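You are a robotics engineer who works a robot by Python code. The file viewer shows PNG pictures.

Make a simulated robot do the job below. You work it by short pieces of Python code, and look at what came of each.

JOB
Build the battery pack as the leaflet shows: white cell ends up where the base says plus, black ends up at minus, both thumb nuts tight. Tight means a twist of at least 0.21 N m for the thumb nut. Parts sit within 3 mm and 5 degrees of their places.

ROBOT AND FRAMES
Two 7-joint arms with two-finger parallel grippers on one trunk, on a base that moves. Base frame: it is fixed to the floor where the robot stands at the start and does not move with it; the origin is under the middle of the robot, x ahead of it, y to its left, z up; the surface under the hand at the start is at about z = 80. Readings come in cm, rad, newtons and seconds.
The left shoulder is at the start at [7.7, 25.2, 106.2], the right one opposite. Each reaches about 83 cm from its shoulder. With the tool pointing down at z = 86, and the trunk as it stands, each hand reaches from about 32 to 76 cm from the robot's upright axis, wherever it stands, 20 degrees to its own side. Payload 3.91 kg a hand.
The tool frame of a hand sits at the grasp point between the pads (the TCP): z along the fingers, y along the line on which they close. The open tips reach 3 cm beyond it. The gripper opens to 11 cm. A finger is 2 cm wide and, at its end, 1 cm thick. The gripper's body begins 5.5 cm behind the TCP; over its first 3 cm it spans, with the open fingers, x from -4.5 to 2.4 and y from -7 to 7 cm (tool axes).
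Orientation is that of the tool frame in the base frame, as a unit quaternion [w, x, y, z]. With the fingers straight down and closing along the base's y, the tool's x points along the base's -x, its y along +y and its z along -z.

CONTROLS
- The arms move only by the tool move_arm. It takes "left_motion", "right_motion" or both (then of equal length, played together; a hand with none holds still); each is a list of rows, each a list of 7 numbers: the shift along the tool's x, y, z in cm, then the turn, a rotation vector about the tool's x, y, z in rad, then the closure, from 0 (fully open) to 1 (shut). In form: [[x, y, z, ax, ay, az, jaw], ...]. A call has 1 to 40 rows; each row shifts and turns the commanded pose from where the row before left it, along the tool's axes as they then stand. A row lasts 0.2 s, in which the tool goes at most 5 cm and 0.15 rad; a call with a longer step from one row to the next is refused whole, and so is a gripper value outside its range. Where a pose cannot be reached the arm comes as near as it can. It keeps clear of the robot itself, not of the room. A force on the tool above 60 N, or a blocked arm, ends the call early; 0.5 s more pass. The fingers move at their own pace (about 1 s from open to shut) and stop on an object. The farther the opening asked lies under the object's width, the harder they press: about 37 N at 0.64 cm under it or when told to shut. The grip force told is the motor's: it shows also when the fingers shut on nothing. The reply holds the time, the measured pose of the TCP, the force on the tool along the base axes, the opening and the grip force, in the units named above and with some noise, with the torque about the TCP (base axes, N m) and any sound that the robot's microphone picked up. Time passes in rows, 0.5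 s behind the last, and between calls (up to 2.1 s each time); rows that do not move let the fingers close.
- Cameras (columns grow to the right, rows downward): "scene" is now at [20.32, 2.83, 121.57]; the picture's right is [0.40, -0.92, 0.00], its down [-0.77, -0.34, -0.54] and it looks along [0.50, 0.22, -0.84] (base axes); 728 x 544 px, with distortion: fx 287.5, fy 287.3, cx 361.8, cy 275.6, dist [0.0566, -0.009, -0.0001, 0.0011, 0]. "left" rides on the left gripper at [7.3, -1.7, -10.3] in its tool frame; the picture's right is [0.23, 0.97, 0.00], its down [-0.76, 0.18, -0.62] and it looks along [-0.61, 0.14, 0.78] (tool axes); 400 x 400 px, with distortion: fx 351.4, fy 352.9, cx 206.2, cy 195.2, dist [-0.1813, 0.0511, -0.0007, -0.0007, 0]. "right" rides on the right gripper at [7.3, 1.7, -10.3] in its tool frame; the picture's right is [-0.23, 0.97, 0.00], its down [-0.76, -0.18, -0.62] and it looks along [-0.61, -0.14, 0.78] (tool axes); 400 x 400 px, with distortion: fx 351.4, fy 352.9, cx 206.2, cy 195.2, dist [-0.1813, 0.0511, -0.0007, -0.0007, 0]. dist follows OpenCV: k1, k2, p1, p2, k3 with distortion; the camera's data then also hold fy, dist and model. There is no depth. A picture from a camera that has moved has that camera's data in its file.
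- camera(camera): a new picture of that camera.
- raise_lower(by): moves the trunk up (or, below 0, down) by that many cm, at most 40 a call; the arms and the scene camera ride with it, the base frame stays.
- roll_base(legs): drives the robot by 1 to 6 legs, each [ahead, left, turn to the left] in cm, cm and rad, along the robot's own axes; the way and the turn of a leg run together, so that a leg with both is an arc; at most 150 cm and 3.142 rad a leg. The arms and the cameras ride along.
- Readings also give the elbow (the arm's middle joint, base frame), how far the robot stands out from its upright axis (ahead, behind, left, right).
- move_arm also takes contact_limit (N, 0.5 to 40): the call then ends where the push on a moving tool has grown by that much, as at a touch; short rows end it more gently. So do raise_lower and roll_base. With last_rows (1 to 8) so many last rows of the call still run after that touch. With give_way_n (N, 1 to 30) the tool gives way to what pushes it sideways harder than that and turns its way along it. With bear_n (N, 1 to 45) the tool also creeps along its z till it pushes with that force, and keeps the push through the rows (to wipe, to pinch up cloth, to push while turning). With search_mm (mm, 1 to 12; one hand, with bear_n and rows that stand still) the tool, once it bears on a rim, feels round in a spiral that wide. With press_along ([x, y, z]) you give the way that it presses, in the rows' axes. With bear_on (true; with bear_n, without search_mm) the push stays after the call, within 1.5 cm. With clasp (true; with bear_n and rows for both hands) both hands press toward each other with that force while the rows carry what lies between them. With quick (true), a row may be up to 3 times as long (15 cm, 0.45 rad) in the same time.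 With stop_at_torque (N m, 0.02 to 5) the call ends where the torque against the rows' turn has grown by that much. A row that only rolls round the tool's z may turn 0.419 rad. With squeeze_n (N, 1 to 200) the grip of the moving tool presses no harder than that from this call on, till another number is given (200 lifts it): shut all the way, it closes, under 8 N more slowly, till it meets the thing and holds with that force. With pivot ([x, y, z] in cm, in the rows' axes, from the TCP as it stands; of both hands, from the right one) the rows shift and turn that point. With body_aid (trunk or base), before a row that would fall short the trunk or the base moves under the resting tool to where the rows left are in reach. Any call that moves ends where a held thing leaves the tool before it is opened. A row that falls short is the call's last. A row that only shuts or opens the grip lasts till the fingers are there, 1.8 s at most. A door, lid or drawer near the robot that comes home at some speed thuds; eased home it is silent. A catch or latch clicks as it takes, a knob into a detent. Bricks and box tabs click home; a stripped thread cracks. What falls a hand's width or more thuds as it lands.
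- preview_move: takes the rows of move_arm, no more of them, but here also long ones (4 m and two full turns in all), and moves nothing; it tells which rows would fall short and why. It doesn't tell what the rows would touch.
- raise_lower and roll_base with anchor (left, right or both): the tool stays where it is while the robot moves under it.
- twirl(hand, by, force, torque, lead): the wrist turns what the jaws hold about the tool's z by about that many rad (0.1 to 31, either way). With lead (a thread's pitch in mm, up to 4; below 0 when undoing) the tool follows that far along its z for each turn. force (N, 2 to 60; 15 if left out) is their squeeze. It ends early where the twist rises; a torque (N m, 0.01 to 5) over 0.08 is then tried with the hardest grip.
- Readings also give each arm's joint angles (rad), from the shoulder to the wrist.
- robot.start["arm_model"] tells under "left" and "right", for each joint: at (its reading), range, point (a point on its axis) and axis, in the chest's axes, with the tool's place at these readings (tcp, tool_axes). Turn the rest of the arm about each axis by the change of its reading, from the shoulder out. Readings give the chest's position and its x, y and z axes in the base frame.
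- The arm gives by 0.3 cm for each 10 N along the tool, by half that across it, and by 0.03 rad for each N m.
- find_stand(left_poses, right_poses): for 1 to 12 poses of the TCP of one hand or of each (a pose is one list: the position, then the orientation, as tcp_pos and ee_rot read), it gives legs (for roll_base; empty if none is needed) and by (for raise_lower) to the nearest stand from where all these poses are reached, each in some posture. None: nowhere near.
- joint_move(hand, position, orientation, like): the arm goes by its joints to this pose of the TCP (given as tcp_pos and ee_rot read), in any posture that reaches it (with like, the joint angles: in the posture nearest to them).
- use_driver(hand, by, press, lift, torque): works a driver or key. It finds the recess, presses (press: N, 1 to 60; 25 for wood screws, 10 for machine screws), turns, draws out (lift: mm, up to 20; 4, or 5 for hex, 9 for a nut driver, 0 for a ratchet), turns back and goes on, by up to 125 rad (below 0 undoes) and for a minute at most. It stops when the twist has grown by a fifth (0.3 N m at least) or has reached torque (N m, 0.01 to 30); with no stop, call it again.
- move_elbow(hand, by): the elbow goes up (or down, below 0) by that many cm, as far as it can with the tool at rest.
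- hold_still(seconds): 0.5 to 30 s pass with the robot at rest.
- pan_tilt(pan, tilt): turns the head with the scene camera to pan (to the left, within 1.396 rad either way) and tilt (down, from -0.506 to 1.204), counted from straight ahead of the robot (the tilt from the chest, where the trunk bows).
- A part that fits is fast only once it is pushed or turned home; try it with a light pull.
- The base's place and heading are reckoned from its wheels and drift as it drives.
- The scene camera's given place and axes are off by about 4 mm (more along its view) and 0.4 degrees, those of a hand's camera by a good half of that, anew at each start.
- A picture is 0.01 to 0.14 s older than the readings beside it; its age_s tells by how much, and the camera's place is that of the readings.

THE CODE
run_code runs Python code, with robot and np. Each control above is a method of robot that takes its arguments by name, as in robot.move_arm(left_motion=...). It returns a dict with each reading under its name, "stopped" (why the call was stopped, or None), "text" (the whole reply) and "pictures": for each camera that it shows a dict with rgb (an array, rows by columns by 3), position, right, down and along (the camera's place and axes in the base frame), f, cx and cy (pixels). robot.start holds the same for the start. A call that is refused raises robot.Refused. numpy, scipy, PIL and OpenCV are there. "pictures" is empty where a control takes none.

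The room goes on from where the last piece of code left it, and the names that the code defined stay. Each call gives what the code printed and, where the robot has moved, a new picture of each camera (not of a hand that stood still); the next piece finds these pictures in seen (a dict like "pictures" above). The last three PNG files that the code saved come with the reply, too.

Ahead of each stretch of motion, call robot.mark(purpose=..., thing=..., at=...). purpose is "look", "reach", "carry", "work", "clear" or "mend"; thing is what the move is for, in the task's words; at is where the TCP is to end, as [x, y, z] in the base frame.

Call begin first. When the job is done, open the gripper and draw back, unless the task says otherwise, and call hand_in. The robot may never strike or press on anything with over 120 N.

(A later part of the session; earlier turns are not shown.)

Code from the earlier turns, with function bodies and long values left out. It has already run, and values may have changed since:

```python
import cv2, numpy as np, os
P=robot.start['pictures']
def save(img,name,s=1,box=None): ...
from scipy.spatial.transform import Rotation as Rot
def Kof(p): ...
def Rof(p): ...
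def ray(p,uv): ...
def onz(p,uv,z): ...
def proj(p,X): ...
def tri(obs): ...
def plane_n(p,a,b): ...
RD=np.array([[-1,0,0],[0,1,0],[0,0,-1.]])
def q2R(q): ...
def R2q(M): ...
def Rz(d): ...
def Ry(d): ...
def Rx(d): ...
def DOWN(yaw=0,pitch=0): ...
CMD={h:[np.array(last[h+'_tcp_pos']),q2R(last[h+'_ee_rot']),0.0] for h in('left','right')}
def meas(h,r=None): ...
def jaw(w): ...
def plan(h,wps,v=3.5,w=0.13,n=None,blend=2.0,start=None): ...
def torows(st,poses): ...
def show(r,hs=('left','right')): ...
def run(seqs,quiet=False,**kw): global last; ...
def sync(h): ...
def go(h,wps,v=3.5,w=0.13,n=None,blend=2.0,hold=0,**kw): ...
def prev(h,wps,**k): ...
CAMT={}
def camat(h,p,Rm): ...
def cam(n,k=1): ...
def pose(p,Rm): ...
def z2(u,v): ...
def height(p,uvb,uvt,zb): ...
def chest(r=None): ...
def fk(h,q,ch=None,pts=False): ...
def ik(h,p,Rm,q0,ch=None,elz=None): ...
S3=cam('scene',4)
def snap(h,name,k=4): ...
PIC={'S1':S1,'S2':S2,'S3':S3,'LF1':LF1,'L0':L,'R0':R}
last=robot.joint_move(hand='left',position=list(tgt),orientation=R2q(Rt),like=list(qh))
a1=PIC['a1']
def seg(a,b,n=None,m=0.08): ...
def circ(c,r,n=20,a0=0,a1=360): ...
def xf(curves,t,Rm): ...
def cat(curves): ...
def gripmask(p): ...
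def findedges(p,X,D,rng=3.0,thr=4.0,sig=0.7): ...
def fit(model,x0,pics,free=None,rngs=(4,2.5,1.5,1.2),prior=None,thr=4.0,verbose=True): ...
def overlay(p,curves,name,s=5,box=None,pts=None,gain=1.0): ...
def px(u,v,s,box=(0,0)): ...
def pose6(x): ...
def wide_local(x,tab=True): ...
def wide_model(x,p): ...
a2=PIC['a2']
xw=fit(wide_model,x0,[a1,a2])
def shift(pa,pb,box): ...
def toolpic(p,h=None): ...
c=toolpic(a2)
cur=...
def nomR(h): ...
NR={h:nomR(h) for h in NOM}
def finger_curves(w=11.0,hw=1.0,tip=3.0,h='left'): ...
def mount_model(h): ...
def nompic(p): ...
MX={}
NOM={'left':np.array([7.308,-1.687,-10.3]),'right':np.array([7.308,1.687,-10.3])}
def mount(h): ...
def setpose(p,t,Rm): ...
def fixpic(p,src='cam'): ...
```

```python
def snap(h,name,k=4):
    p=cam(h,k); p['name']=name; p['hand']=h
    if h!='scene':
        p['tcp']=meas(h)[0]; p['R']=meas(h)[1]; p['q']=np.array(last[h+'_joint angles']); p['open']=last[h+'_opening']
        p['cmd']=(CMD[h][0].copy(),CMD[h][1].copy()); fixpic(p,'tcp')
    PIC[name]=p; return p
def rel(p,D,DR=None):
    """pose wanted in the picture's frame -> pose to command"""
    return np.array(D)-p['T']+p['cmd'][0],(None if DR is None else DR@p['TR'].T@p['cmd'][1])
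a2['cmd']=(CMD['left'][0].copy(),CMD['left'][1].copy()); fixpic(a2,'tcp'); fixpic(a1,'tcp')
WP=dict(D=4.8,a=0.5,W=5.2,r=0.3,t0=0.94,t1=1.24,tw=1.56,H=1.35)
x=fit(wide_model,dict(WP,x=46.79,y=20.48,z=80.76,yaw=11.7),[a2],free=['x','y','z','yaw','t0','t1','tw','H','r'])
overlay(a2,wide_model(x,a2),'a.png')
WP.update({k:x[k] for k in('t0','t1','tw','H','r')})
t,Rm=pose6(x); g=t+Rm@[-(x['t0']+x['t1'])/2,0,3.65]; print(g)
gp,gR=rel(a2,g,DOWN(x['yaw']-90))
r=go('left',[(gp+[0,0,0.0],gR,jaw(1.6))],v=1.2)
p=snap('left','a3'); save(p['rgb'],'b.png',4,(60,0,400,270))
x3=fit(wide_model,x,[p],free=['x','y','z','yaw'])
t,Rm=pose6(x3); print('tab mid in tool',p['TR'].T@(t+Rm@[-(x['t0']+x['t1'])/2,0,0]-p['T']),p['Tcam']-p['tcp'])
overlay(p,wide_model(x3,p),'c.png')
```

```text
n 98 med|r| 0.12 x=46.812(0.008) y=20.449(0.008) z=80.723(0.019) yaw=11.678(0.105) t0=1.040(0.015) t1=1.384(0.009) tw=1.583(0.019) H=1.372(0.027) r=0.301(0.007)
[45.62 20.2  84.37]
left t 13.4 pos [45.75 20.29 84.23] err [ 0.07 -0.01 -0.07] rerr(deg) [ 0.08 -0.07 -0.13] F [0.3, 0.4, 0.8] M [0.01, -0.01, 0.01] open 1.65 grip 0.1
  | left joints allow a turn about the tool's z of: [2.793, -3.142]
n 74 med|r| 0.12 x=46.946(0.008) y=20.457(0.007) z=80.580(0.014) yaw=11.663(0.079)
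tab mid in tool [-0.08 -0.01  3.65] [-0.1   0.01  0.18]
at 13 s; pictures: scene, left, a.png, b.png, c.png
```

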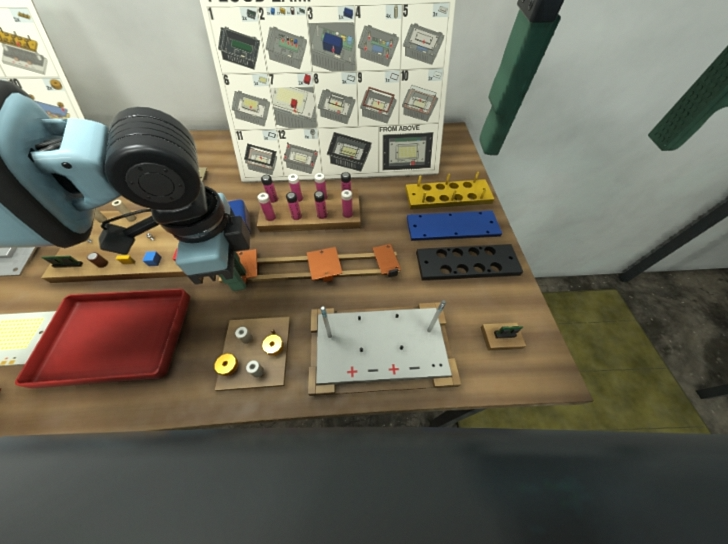

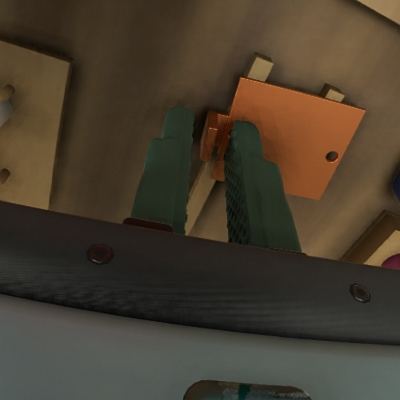

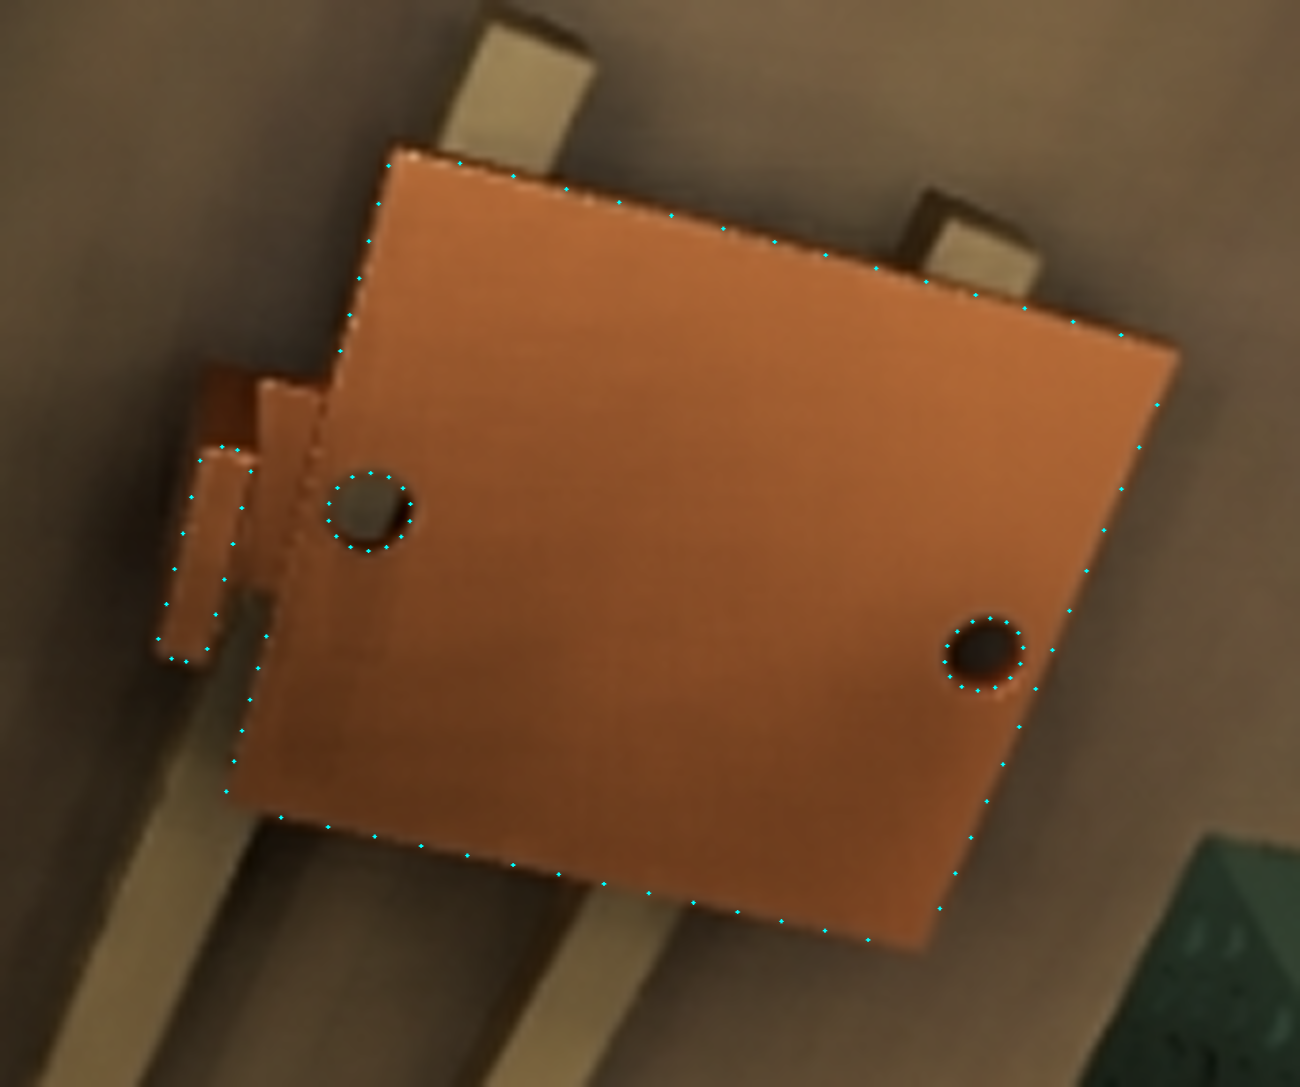

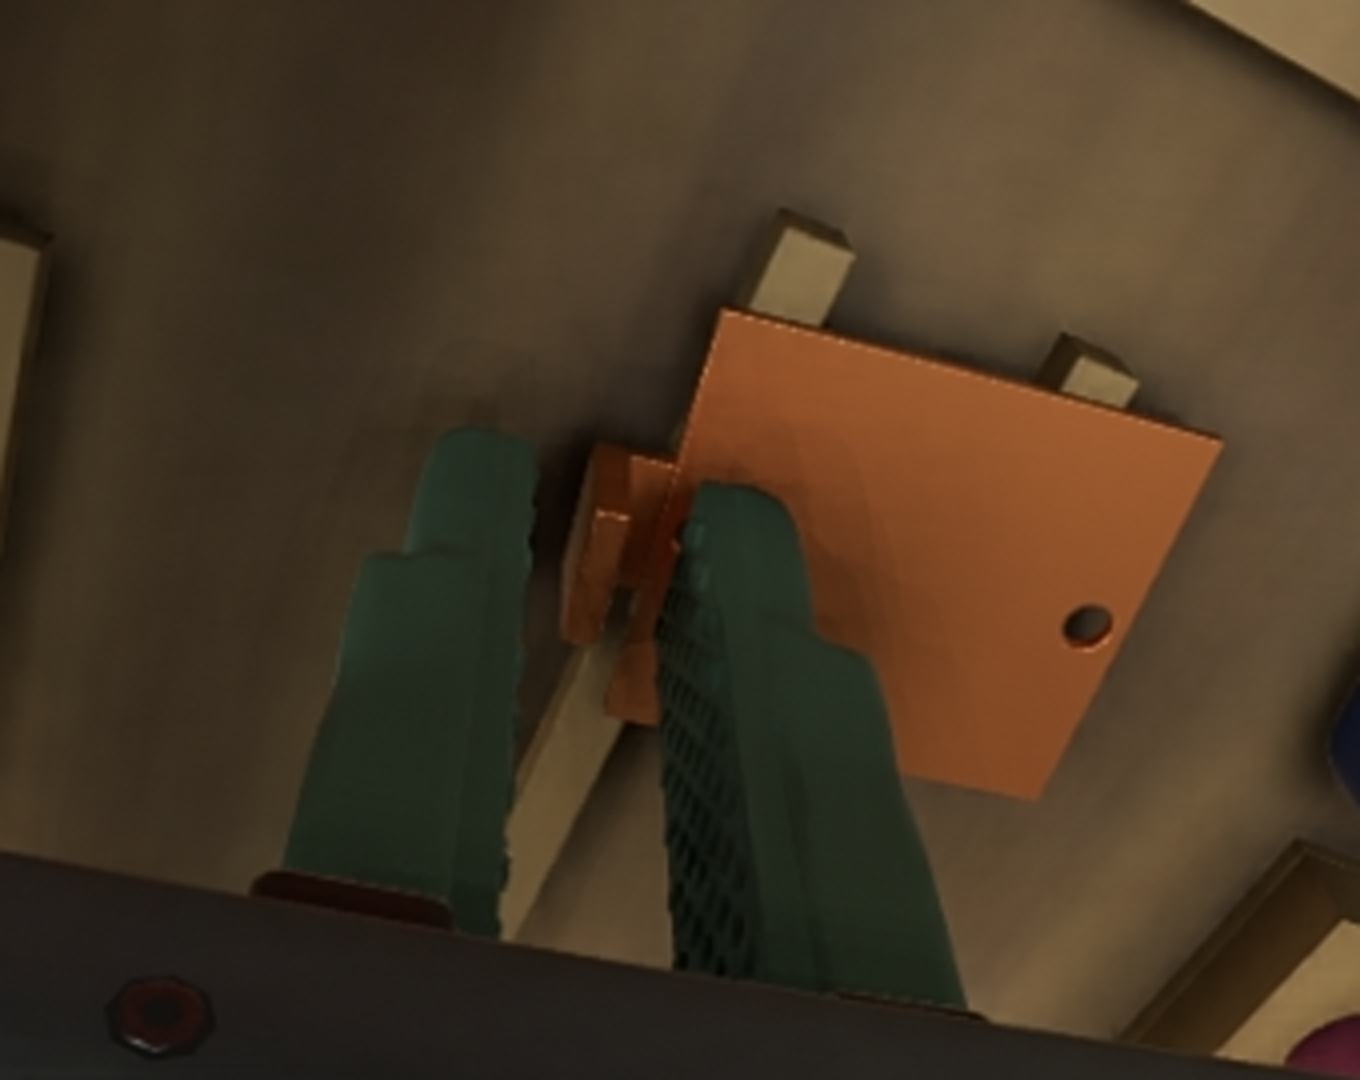

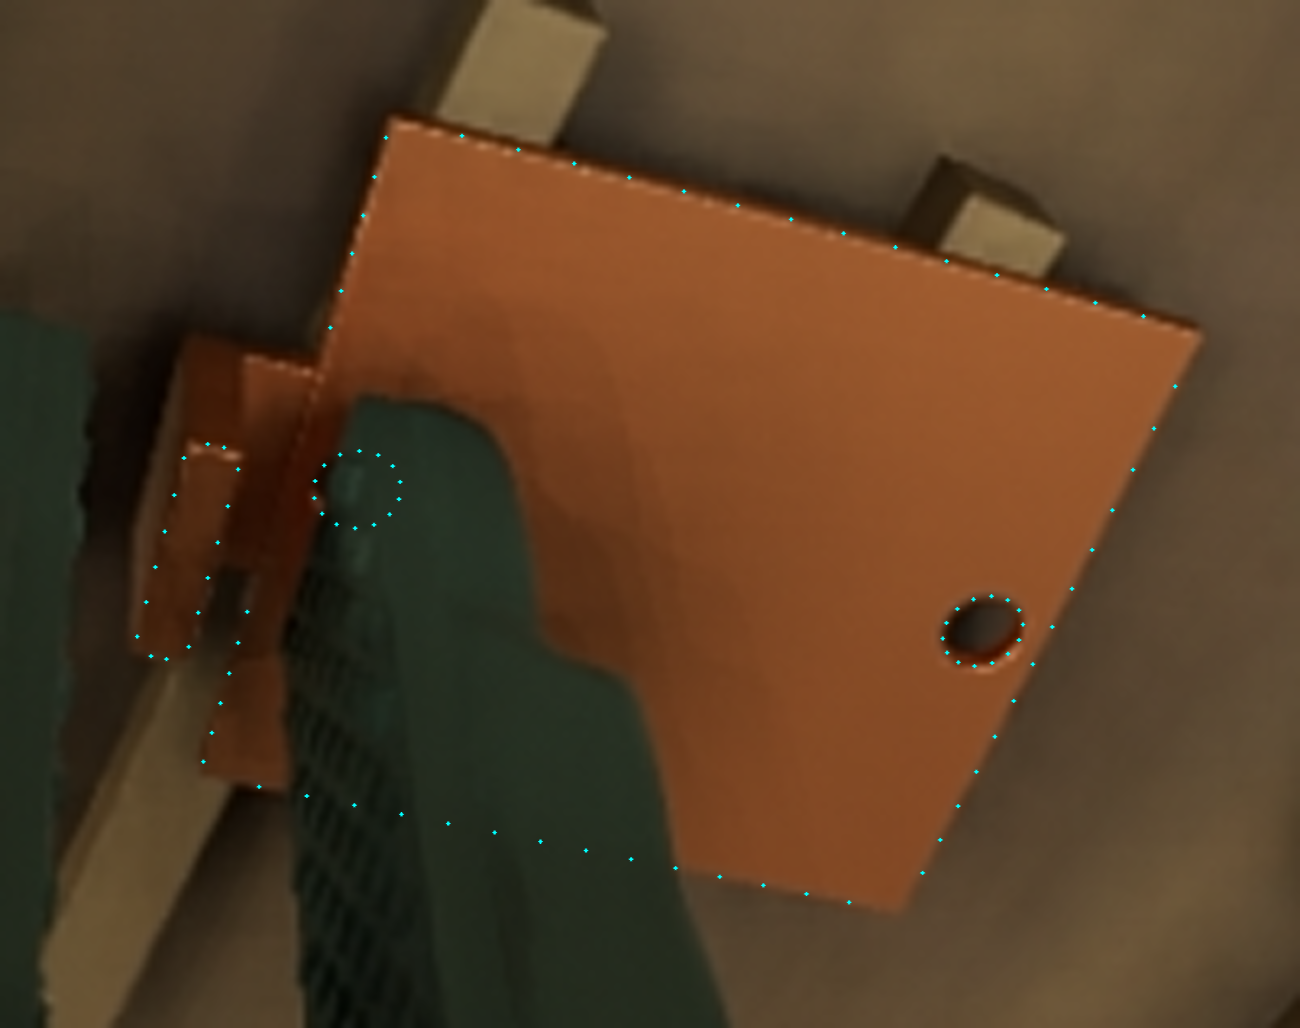

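```python
def snap(h,name,k=4):
    p=cam(h,k); p['name']=name; p['hand']=h
    if h!='scene':
        p['tcp']=meas(h)[0]; p['R']=meas(h)[1]; p['q']=np.array(last[h+'_joint angles']); p['open']=last[h+'_opening']
        p['cmd']=(CMD[h][0].copy(),CMD[h][1].copy()); fixpic(p,'cam')
        print(name,'T',p['T'],'T-cmd',p['T']-p['cmd'][0],'rot',np.degrees(Rot.from_matrix(p['TR']@p['cmd'][1].T).as_rotvec()),'T-tcp',p['T']-p['tcp'])
    PIC[name]=p; return p
for n in('a1','a2','a3'): fixpic(PIC[n],'cam')
def grip(h,w,**kw):
    return run({h:[(CMD[h][0],CMD[h][1],jaw(w))]},**kw)
robot.mark(purpose='reach',thing='wide copper plate',at=list(CMD['left'][0]))
r=grip('left',0)
p0=CMD['left'][0]
tgt=np.array([33.0,0.1,97.0])
robot.mark(purpose='carry',thing='wide copper plate',at=[33.0,0.1,85.3])
wps=[(p0+[0,0,5],),((41,13,97.5),),(tgt,DOWN(-86.5))]
prev('left',wps,blend=5)
```

```text
left t 14.0 pos [45.76 20.29 84.23] err [ 0.08 -0.01 -0.07] rerr(deg) [ 0.17 -0.14 -0.13] F [0.7, -0.3, -0.2] M [-0.01, 0.01, 0.02] open 0.29 grip 36.7
  | left joints allow a turn about the tool's z of: [2.793, -3.142]
every row is in reach
at 14 s; pictures: scene, left
```

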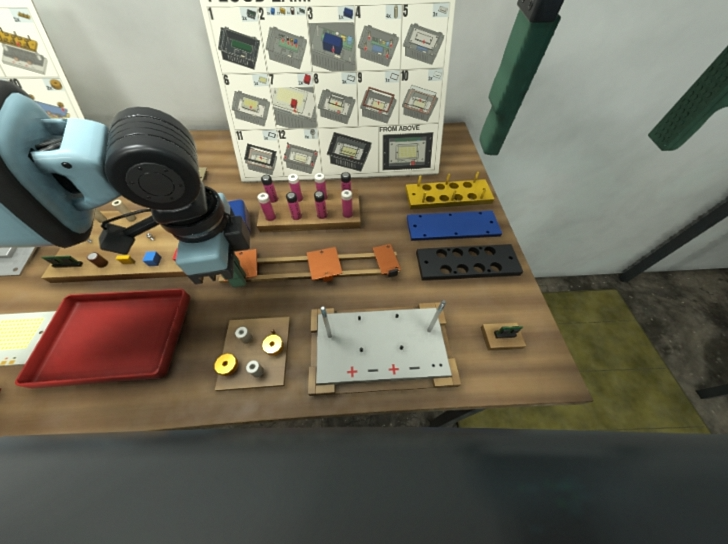

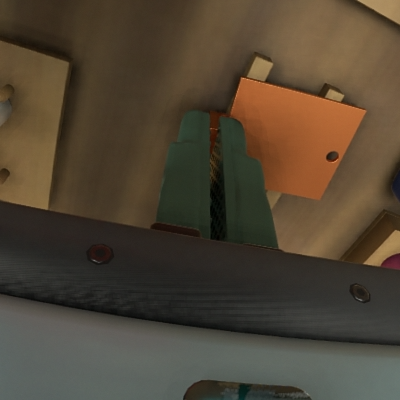

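```python
p=snap('left','a4'); x4=fit(wide_model,x3|{'x':46.85,'y':20.47,'z':80.76},[p],free=['x','y','z','yaw'])
r=go('left',wps,blend=5,v=3)
p=snap('left','b1'); save(p['rgb'],'a.png',4,(60,0,400,270))
```

```text
a4 T [45.66 20.29 84.42] T-cmd [-0.02 -0.02  0.11] rot [ 0.11 -0.15 -0.2 ] T-tcp [-0.1  -0.    0.19]
n 67 med|r| 0.09 x=46.877(0.008) y=20.472(0.007) z=80.782(0.013) yaw=11.614(0.081)
left t 17.1 pos [33.22  0.26 96.99] err [ 0.22  0.16 -0.01] rerr(deg) [-0.    0.16 -0.18] F [-0.5, 0.0, -1.0] M [-0.04, 0.02, 0.0] open 0.29 grip 37.0
  | left joints allow a turn about the tool's z of: [3.316, -2.793]
b1 T [33.19  0.29 96.9 ] T-cmd [ 0.19  0.19 -0.1 ] rot [ 0.05  0.18 -0.05] T-tcp [-0.03  0.03 -0.09]
at 17 s; pictures: scene, left, a.png
```

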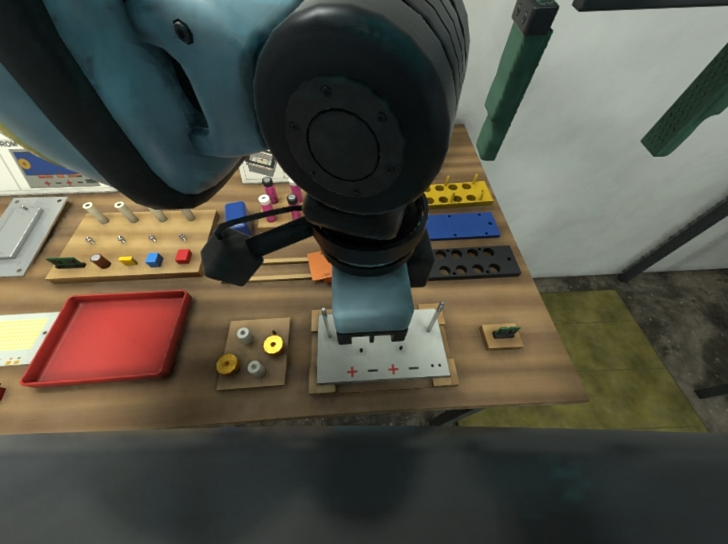

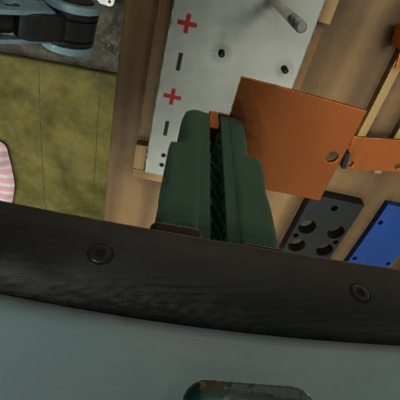

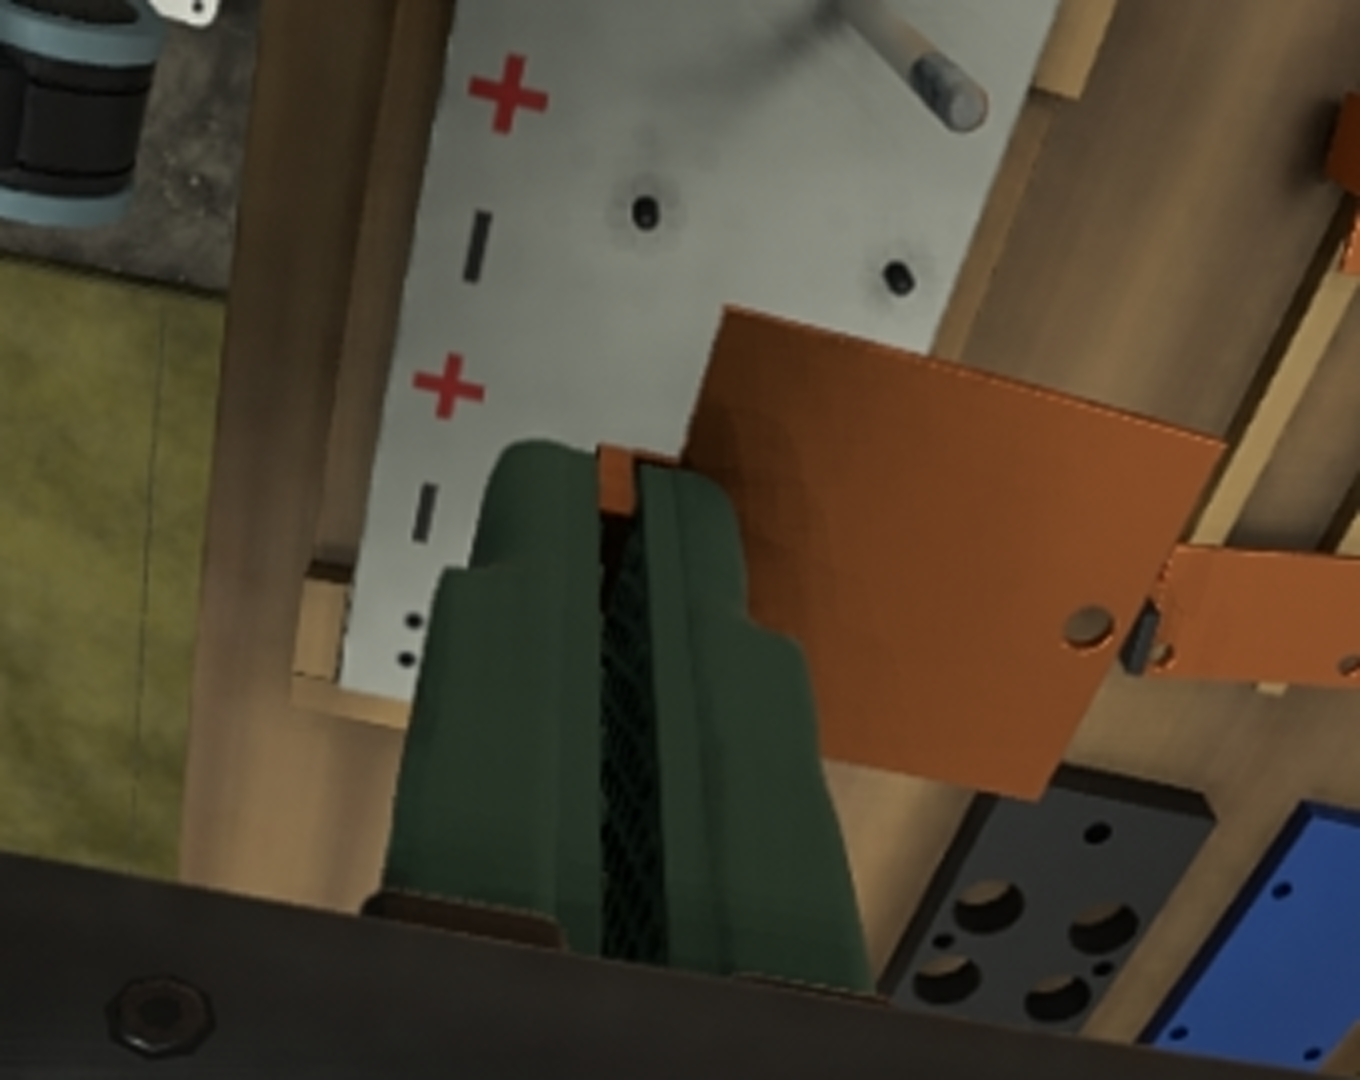

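```python
b1=PIC['b1']
save(b1['rgb'],'a.png',10,(195,0,325,85))
def cyl(c,r,z0,z1,campos,n=6,bot=True,top=True,fulltop=False,m=0.1):
    c=np.array([c[0],c[1],0.]); d=campos[:2]-c[:2]; L_=np.linalg.norm(d); a=np.degrees(np.arctan2(d[1],d[0]))
    b=np.degrees(np.arccos(min(r/L_,1))); o=[]
    if n:
        for s in(-1,1):
            e=c+r*np.array([np.cos(np.radians(a+s*b)),np.sin(np.radians(a+s*b)),0]); o.append(seg(e+[0,0,z0],e+[0,0,z1],n,m))
    if bot: o.append(circ(c+[0,0,z0],r,7,a-70,a+70))
    if fulltop: o.append(circ(c+[0,0,z1],r,20))
    elif top: o.append(circ(c+[0,0,z1],r,7,a+110,a+250))
    return o
def plus(u,v,l,w):
    o=[]
    for s in(-1,1):
        for t in(-1,1):
            o+=[seg((u+s*w,v+t*w,0),(u+s*l,v+t*w,0),2,0.35),seg((u+s*w,v+t*w,0),(u+s*w,v+t*l,0),2,0.35)]
        o+=[seg((u+s*l,v-w,0),(u+s*l,v+w,0),1,0.5),seg((u-w,v+s*l,0),(u+w,v+s*l,0),1,0.5)]
    return o
def minus(u,v,l,w):
    return [seg((u+s*w,v-l,0),(u+s*w,v+l,0),5,0.15) for s in(-1,1)]+[seg((u-w,v+s*l,0),(u+w,v+s*l,0),1,0.5) for s in(-1,1)]
zb=81.4
for n,uv in dict(p1=(646,208),p2=(897,272),pl1=(508,94),m1=(477,246),pl2=(449,386),m2=(425,512),h1=(414,621),h2=(406,659),c=(340,688),e1=(455,5),r1=(1055,5),r2=(930,352),pa=(470,86),pb=(548,103),pc=(517,56),rodb=(838,8)).items(): print(n,onz(b1,px(*uv,4,(60,0)),zb))
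print(height(b1,px(838,8,4,(60,0)),px(964,108,4,(60,0)),zb))
print(tri([(b1,px(964,108,4,(60,0))),(S3,px(571,555,3.5,(160,150)))]))
for a,b in(((508,94),(673,776)),((449,386),(817,768)),((414,621),(955,754)),((406,659),(981,753))): print(tri([(b1,px(*a,4,(60,0))),(S3,px(*b,3.5,(160,150)))]))
```

```text
p1 [34.    0.55 81.4 ]
p2 [38.82  0.86 81.4 ]
pl1 [31.08  1.77 81.4 ]
m1 [31.25 -1.02 81.4 ]
pl2 [31.42 -3.84 81.4 ]
m2 [31.59 -6.65 81.4 ]
h1 [31.95 -9.27 81.4 ]
h2 [ 32.   -10.27  81.4 ]
c [ 30.74 -11.46  81.4 ]
e1 [29.82  2.97 81.4 ]
r1 [39.58  6.17 81.4 ]
r2 [40.06 -0.39 81.4 ]
pa [30.41  1.72 81.4 ]
pb [31.79  1.82 81.4 ]
pc [31.06  2.44 81.4 ]
rodb [36.04  4.86 81.4 ]
(array([36.04,  4.86, 81.4 ]), array([36.14,  5.1 , 90.26]))
(array([36.54,  4.89, 89.54]), [array([2.3, 3.7]), array([-1. ,  1.4])])
(array([31.22,  1.5 , 80.87]), [array([1.4, 2.8]), array([-1.1,  1.2])])
(array([31.56, -4.24, 80.78]), [array([1.3, 1.9]), array([-0.8,  1.1])])
(array([32.12, -9.76, 80.83]), [array([1.3, 1.6]), array([-0.6,  1.2])])
(array([ 32.16, -10.79,  80.82]), [array([1.3, 1.5]), array([-0.6,  1.2])])
at 17 s; pictures: a.png
```

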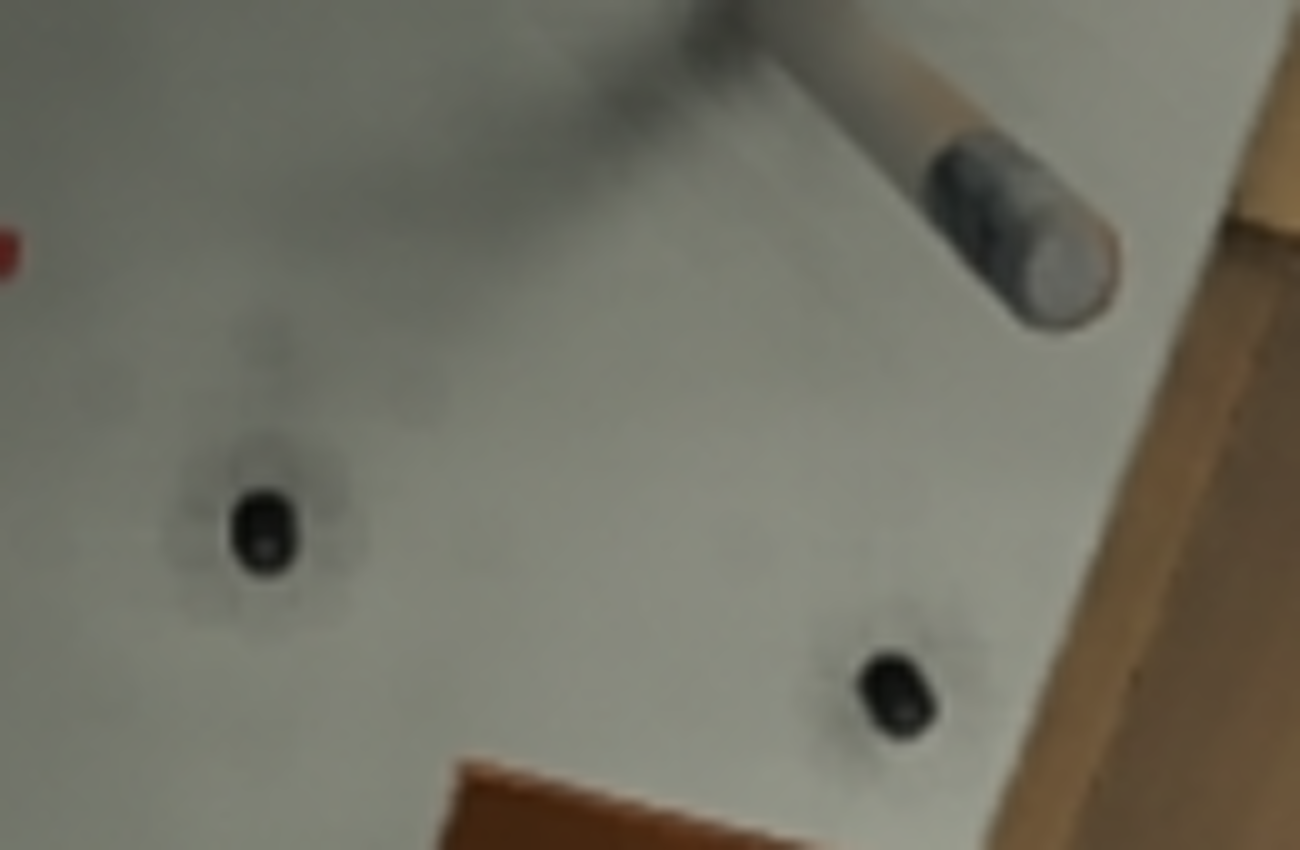

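```python
def addmask(p,poly3,dil=7):
    m=np.zeros(p['rgb'].shape[:2],np.uint8)
    pts=np.vstack([np.linspace(poly3[i],poly3[(i+1)%len(poly3)],8) for i in range(len(poly3))])
    cv2.fillConvexPoly(m,cv2.convexHull(np.round(proj(p,pts)).astype(np.int32)),1)
    q=dict(p); q['mask']=gripmask(p)|(cv2.dilate(m,np.ones((dil,dil),np.uint8))>0); return q
def inhand(p,t,Rm): return p['TR'].T@(t-p['T']),p['TR'].T@Rm
def fromhand(p,hp): return p['T']+p['TR']@hp[0],p['TR']@hp[1]
def x_from(t,Rm):
    e=Rot.from_matrix(Rm).as_euler('ZYX',degrees=True); return dict(x=t[0],y=t[1],z=t[2],yaw=e[0],ry=e[1],rx=e[2])
hp=inhand(PIC['a4'],*pose6(x4)); print(hp[0],np.degrees(Rot.from_matrix(hp[1]@(DOWN(-90).T).T).as_rotvec()))
wide_nt=lambda x,p:xf(wide_local(x,False),*pose6(x))
xh=fit(wide_nt,dict(WP,**x_from(*fromhand(b1,hp))),[b1],free=['x','y','z','yaw','rx','ry'])
hp1=inhand(b1,*pose6(xh)); print(hp1[0],np.degrees(Rot.from_matrix(hp1[1]@hp[1].T).as_rotvec()))
xh=fit(wide_nt,dict(WP,**x_from(*fromhand(b1,hp))),[b1],free=['x','y','z','yaw'])
hp1=inhand(b1,*pose6(xh)); print(hp1[0],np.degrees(Rot.from_matrix(hp1[1]@hp[1].T).as_rotvec()))
def platepoly(t,Rm): return np.array([(-0.5,2.6,0),(5.3,2.6,0),(5.3,-2.6,0),(-0.5,-2.6,0)])@Rm.T+t
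def base_local(x,cam,parts=('signs','edges','pins','rods','holes')):
    o=[]
    if 'signs' in parts:
        o+=plus(x['us'],1.5*x['pit'],x['sl'],x['sw'])+plus(x['us'],-0.5*x['pit'],x['sl'],x['sw'])+minus(x['us'],0.5*x['pit'],x['sl'],x['sw'])+minus(x['us'],-1.5*x['pit'],x['sl'],x['sw'])
    if 'edges' in parts:
        o+=[seg((x['uf'],-6,0),(x['uf'],6,0),20,0),seg((x['ur'],-6,0),(x['ur'],6,0),20,0)]
    if 'pins' in parts:
        for u in(-2.4,2.4):
            for v in(-x['pit'],x['pit']):
                o+=cyl((u,v),x['pr'],0,x['ph']*0.6,cam,n=2,top=False,m=0.2)+cyl((u,v),x['pt'],0,x['ph'],cam,n=0,bot=False)
    if 'rods' in parts:
        for v in(-x['vr'],x['vr']): o+=cyl((0,v),x['rr'],0,x['rh']-0.15,cam,n=16,bot=False,m=0.04)
    if 'holes' in parts:
        o+=[circ((x['uh'],x['vh']+s*x['dh']/2,0),x['rho'],8) for s in(-1,1)]
    return o
def base_model(parts=('signs','edges','pins','rods','holes')):
    def m(x,p):
        t,Rm=pose6(x); return xf(base_local(x,Rm.T@(p['position']-t),parts),t,Rm)
    return m
q=addmask(b1,platepoly(*pose6(xh)))
xb=dict(x=36.56,y=-2.1,z=81.45,yaw=3.6,pit=2.8,us=-5.22,sl=0.7,sw=0.14,uf=-6.4,ur=3.6,pr=0.25,pt=0.15,ph=0.7,vr=7.1,rr=0.3,rh=9.0,uh=-5.05,vh=-7.4,dh=1.0,rho=0.17)
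overlay(q,base_model()(xb,q),'b.png',5,(130,0,340,190))
xb=fit(base_model(),xb,[q],free=[k for k in xb if k!='pit'])
overlay(q,base_model()(xb,q),'a.png',7,(130,0,340,190))
```

```text
[-0.06  1.22  3.64] [ 0.01 -0.1  -0.23]
n 55 med|r| 0.12 x=34.386(0.018) y=0.339(0.023) z=93.224(0.075) yaw=3.149(0.121) rx=-0.401(0.265) ry=-0.533(0.552)
[-0.02  1.21  3.67] [-0.72 -0.36  0.53]
n 55 med|r| 0.16 x=34.360(0.009) y=0.371(0.011) z=93.330(0.017) yaw=3.074(0.122)
[0.01 1.18 3.56] [-0.    0.    0.61]
n 168 med|r| 0.07 x=36.528(0.010) y=-2.070(0.011) z=81.579(0.036) yaw=3.405(0.052) us=-5.208(0.010) sl=0.677(0.008) sw=0.151(0.004) uf=-6.377(0.013) ur=3.520(0.013) pr=0.224(0.006) pt=0.214(0.017) ph=0.581(0.069) vr=7.207(0.010) rr=0.293(0.004) rh=8.958(0.045) uh=-5.002(0.020) vh=-7.296(0.019) dh=1.006(0.024) rho=0.168(0.010)
at 17 s; pictures: b.png, a.png
```

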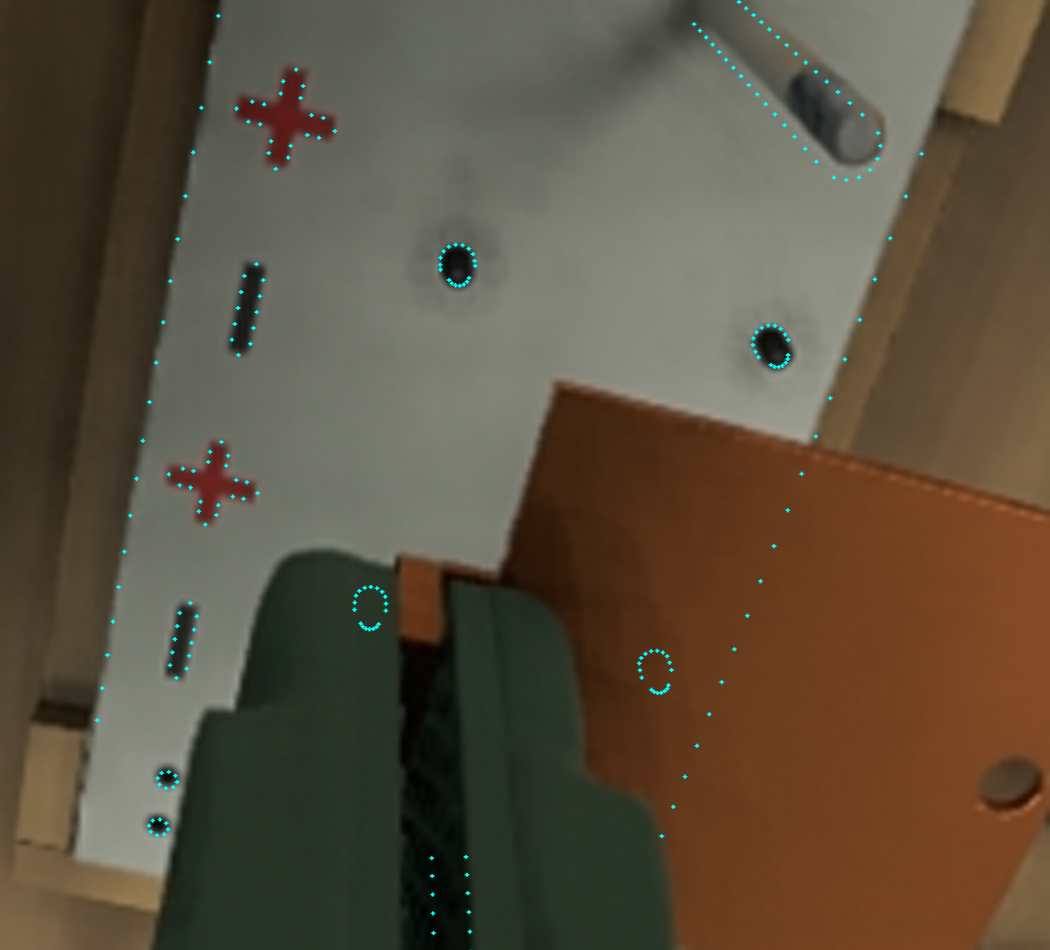

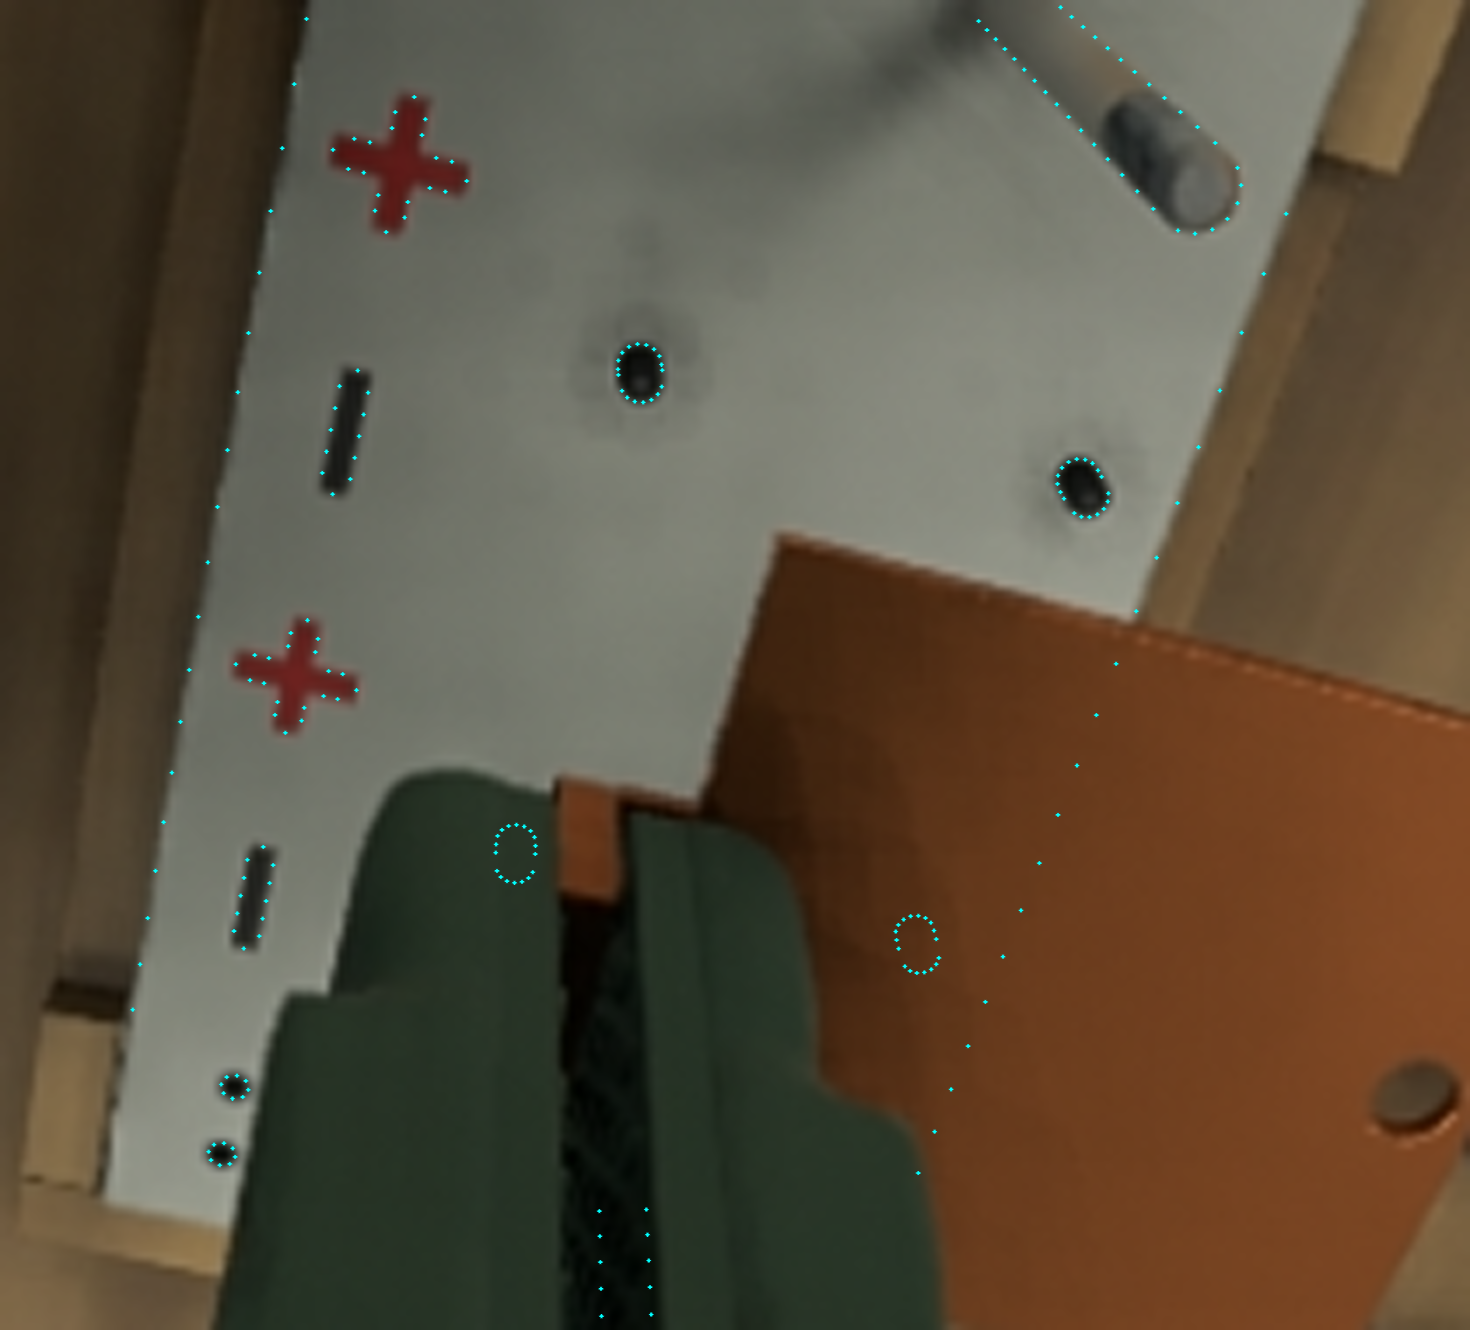

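```python
def toolfor(hp,t,Rm):
    """tool pose that puts the held part's frame at (t,Rm)"""
    TR=Rm@hp[1].T; return t-TR@hp[0],TR
def bpt(xb,u,v,w=0):
    t,Rm=pose6(xb); return t+Rm@[u,v,w]
D,DR=toolfor(hp,bpt(xb,-2.4,2.8,1.45),Rz(xb['yaw']))
gp,gR=rel(b1,D,DR); print(D,gp)
r=go('left',[(gp,gR)],v=2.5)
b2=snap('left','b2')
q2=addmask(b2,platepoly(*fromhand(b2,hp)))
xb2=fit(base_model(),xb,[q2],free=['x','y','z','yaw'])
t,Rm=fromhand(b2,hp); print('plate in base frame',pose6(xb2)[1].T@(t-pose6(xb2)[0]),x_from(t,Rm))
overlay(q2,base_model()(xb2,q2)+xf(wide_local(WP,False),t,Rm),'a.png',4.5,(100,0,400,260))
```

```text
[32.74  0.57 86.66] [32.55  0.39 86.77]
left t 18.9 pos [32.61  0.35 86.77] err [ 0.06 -0.04  0.  ] rerr(deg) [ 0.04 -0.05  0.18] F [0.4, -0.5, -0.4] M [-0.04, 0.04, -0.01] open 0.29 grip 36.8
  | left joints allow a turn about the tool's z of: [3.316, -2.618]
b2 T [32.65  0.53 86.66] T-cmd [ 0.11  0.14 -0.1 ] rot [ 0.06 -0.04  0.3 ] T-tcp [ 0.04  0.18 -0.11]
n 114 med|r| 0.11 x=36.499(0.003) y=-2.083(0.003) z=81.518(0.010) yaw=3.455(0.038)
plate in base frame [-2.44  2.78  1.52] {'x': np.float64(33.893996989439955), 'y': np.float64(0.5470194122610428), 'z': np.float64(83.03441538492693), 'yaw': np.float64(3.753783928755616), 'ry': np.float64(-0.22167823452147462), 'rx': np.float64(-0.008469956967105062)}
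at 19 s; pictures: scene, left, a.png
```

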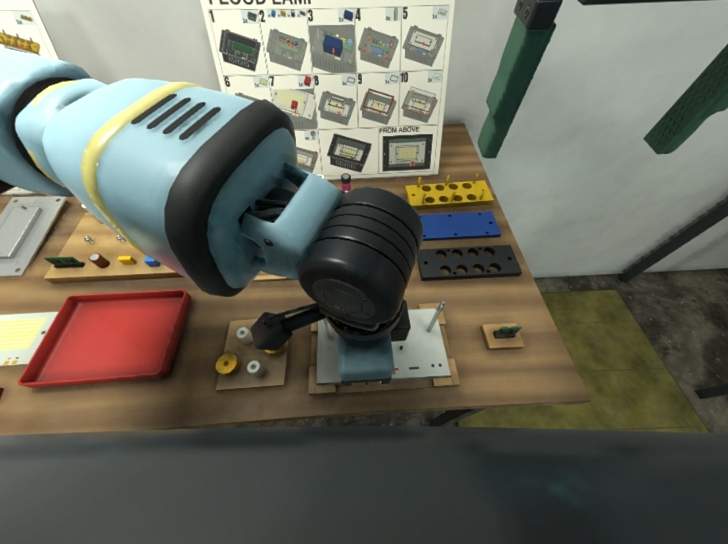

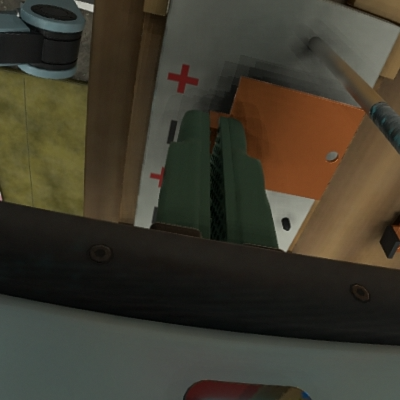

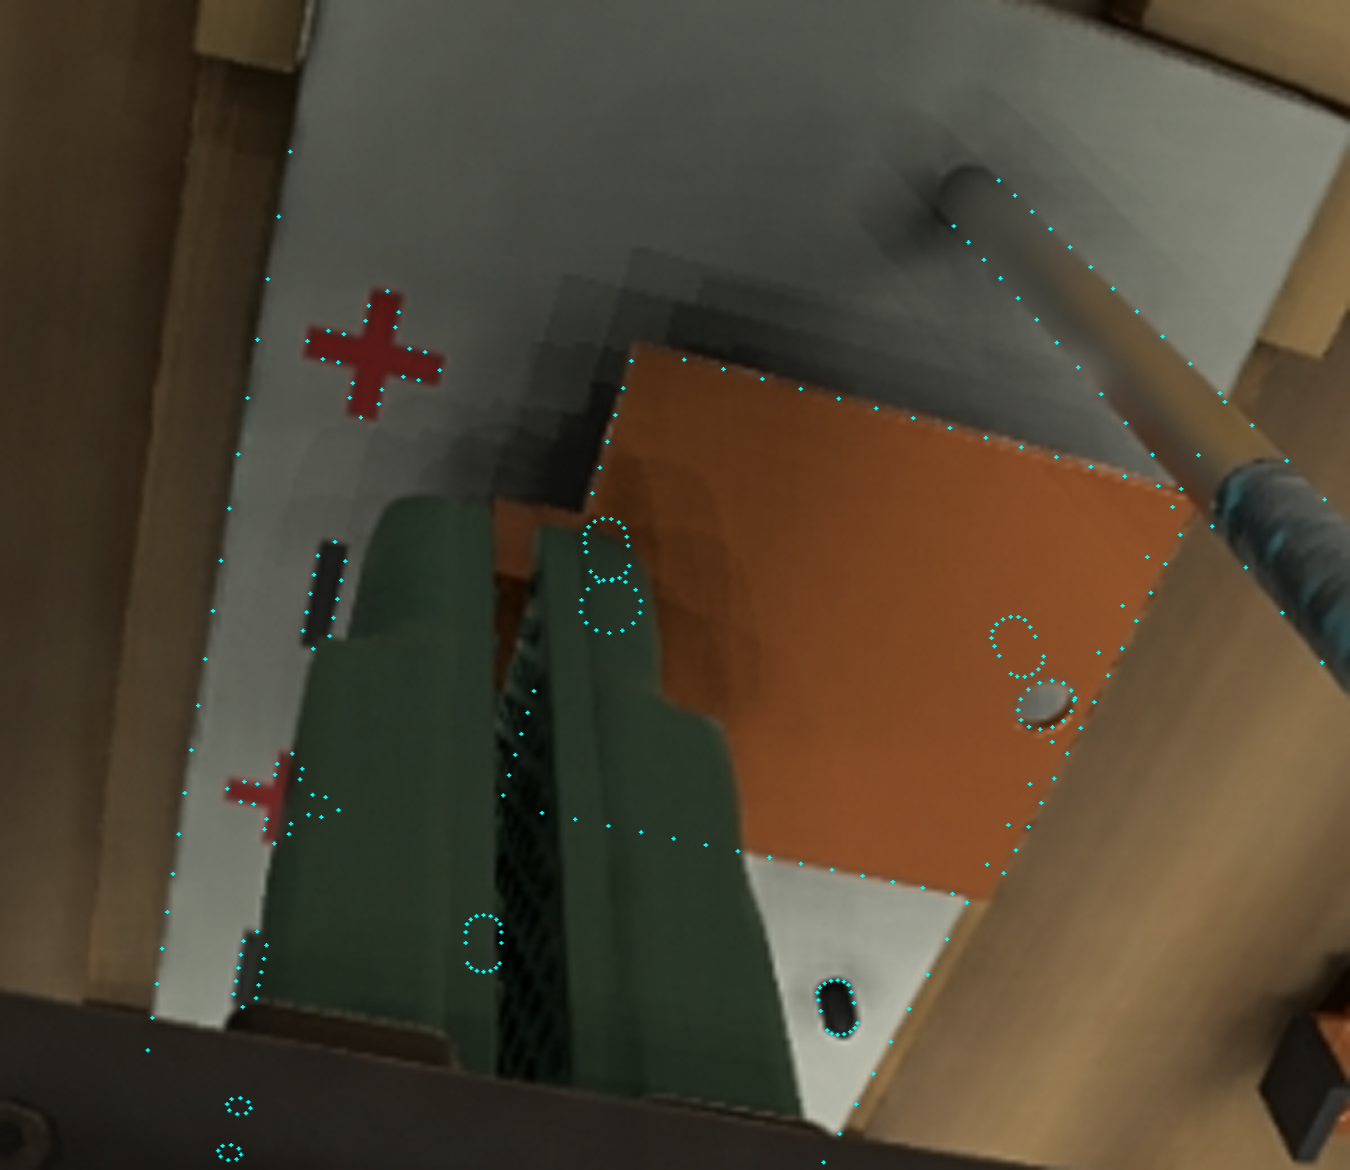

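```python
xb=fit(base_model(),xb2,[q,q2],free=[k for k in xb if k!='pit'])
xb2=fit(base_model(),xb,[q2],free=['x','y','z','yaw'])
D,DR=toolfor(hp,bpt(xb2,-2.4,2.8,1.0),Rz(xb2['yaw']))
gp,gR=rel(b2,D,DR)
def down(h,p,Rm,dz,step=0.3,j=None):
    n=int(np.ceil(abs(dz)/step)); j=CMD[h][2] if j is None else j
    return [(np.array(p)+[0,0,-dz*(i+1)/n],Rm,j) for i in range(n)]
seq=[(gp,gR,1.0)]+down('left',gp,gR,0.95,0.25)
r=run({'left':seq},contact_limit=4)
b3=snap('left','b3')
q3=addmask(b3,platepoly(*fromhand(b3,hp)))
xb3=fit(base_model(),xb,[q3],free=['x','y','z','yaw'])
t,Rm=fromhand(b3,hp); print('plate in base frame',pose6(xb3)[1].T@(t-pose6(xb3)[0]),x_from(t,Rm))
overlay(q3,base_model()(xb3,q3)+xf(wide_local(WP,False),t,Rm),'a.png',4.5,(100,0,400,260))
```

```text
n 281 med|r| 0.16 x=36.536(0.007) y=-2.093(0.009) z=81.501(0.020) yaw=3.436(0.045) us=-5.233(0.008) sl=0.679(0.006) sw=0.159(0.003) uf=-6.407(0.009) ur=3.524(0.015) pr=0.226(0.006) pt=0.202(0.013) ph=0.632(0.037) vr=7.208(0.009) rr=0.293(0.003) rh=9.005(0.044) uh=-5.014(0.018) vh=-7.321(0.014) dh=1.009(0.024) rho=0.168(0.010)
n 114 med|r| 0.14 x=36.526(0.003) y=-2.098(0.004) z=81.489(0.010) yaw=3.438(0.043)
left t 20.5 pos [32.62  0.52 85.52] err [-0.01  0.12  0.24] rerr(deg) [ 0.04 -0.27  0.01] F [0.1, 0.7, 0.9] M [0.01, 0.03, -0.01] open 0.29 grip 36.6
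STOPPED: stopped in row 5 (left hand): the force on the tool changed by as much as was asked; the commanded pose now lies on the row's line, as far along as the tool got
  | left joints allow a turn about the tool's z of: [3.316, -2.618] / stopped in row 5 (left hand): the force on the tool changed by as much as was asked; the commanded pose now lies on the row's line, as far along as the tool got
b3 T [32.59  0.66 85.55] T-cmd [-0.03  0.14  0.03] rot [0.04 0.02 0.09] T-tcp [-0.03  0.14  0.03]
n 107 med|r| 0.14 x=36.475(0.003) y=-1.995(0.004) z=81.520(0.008) yaw=3.499(0.040)
plate in base frame [-2.48  2.82  0.4 ] {'x': np.float64(33.827629193446505), 'y': np.float64(0.6714572923706799), 'z': np.float64(81.92145887568344), 'yaw': np.float64(3.234230470178585), 'ry': np.float64(-0.21721303090534475), 'rx': np.float64(0.01276770329241405)}
at 21 s; pictures: scene, left, a.png
```

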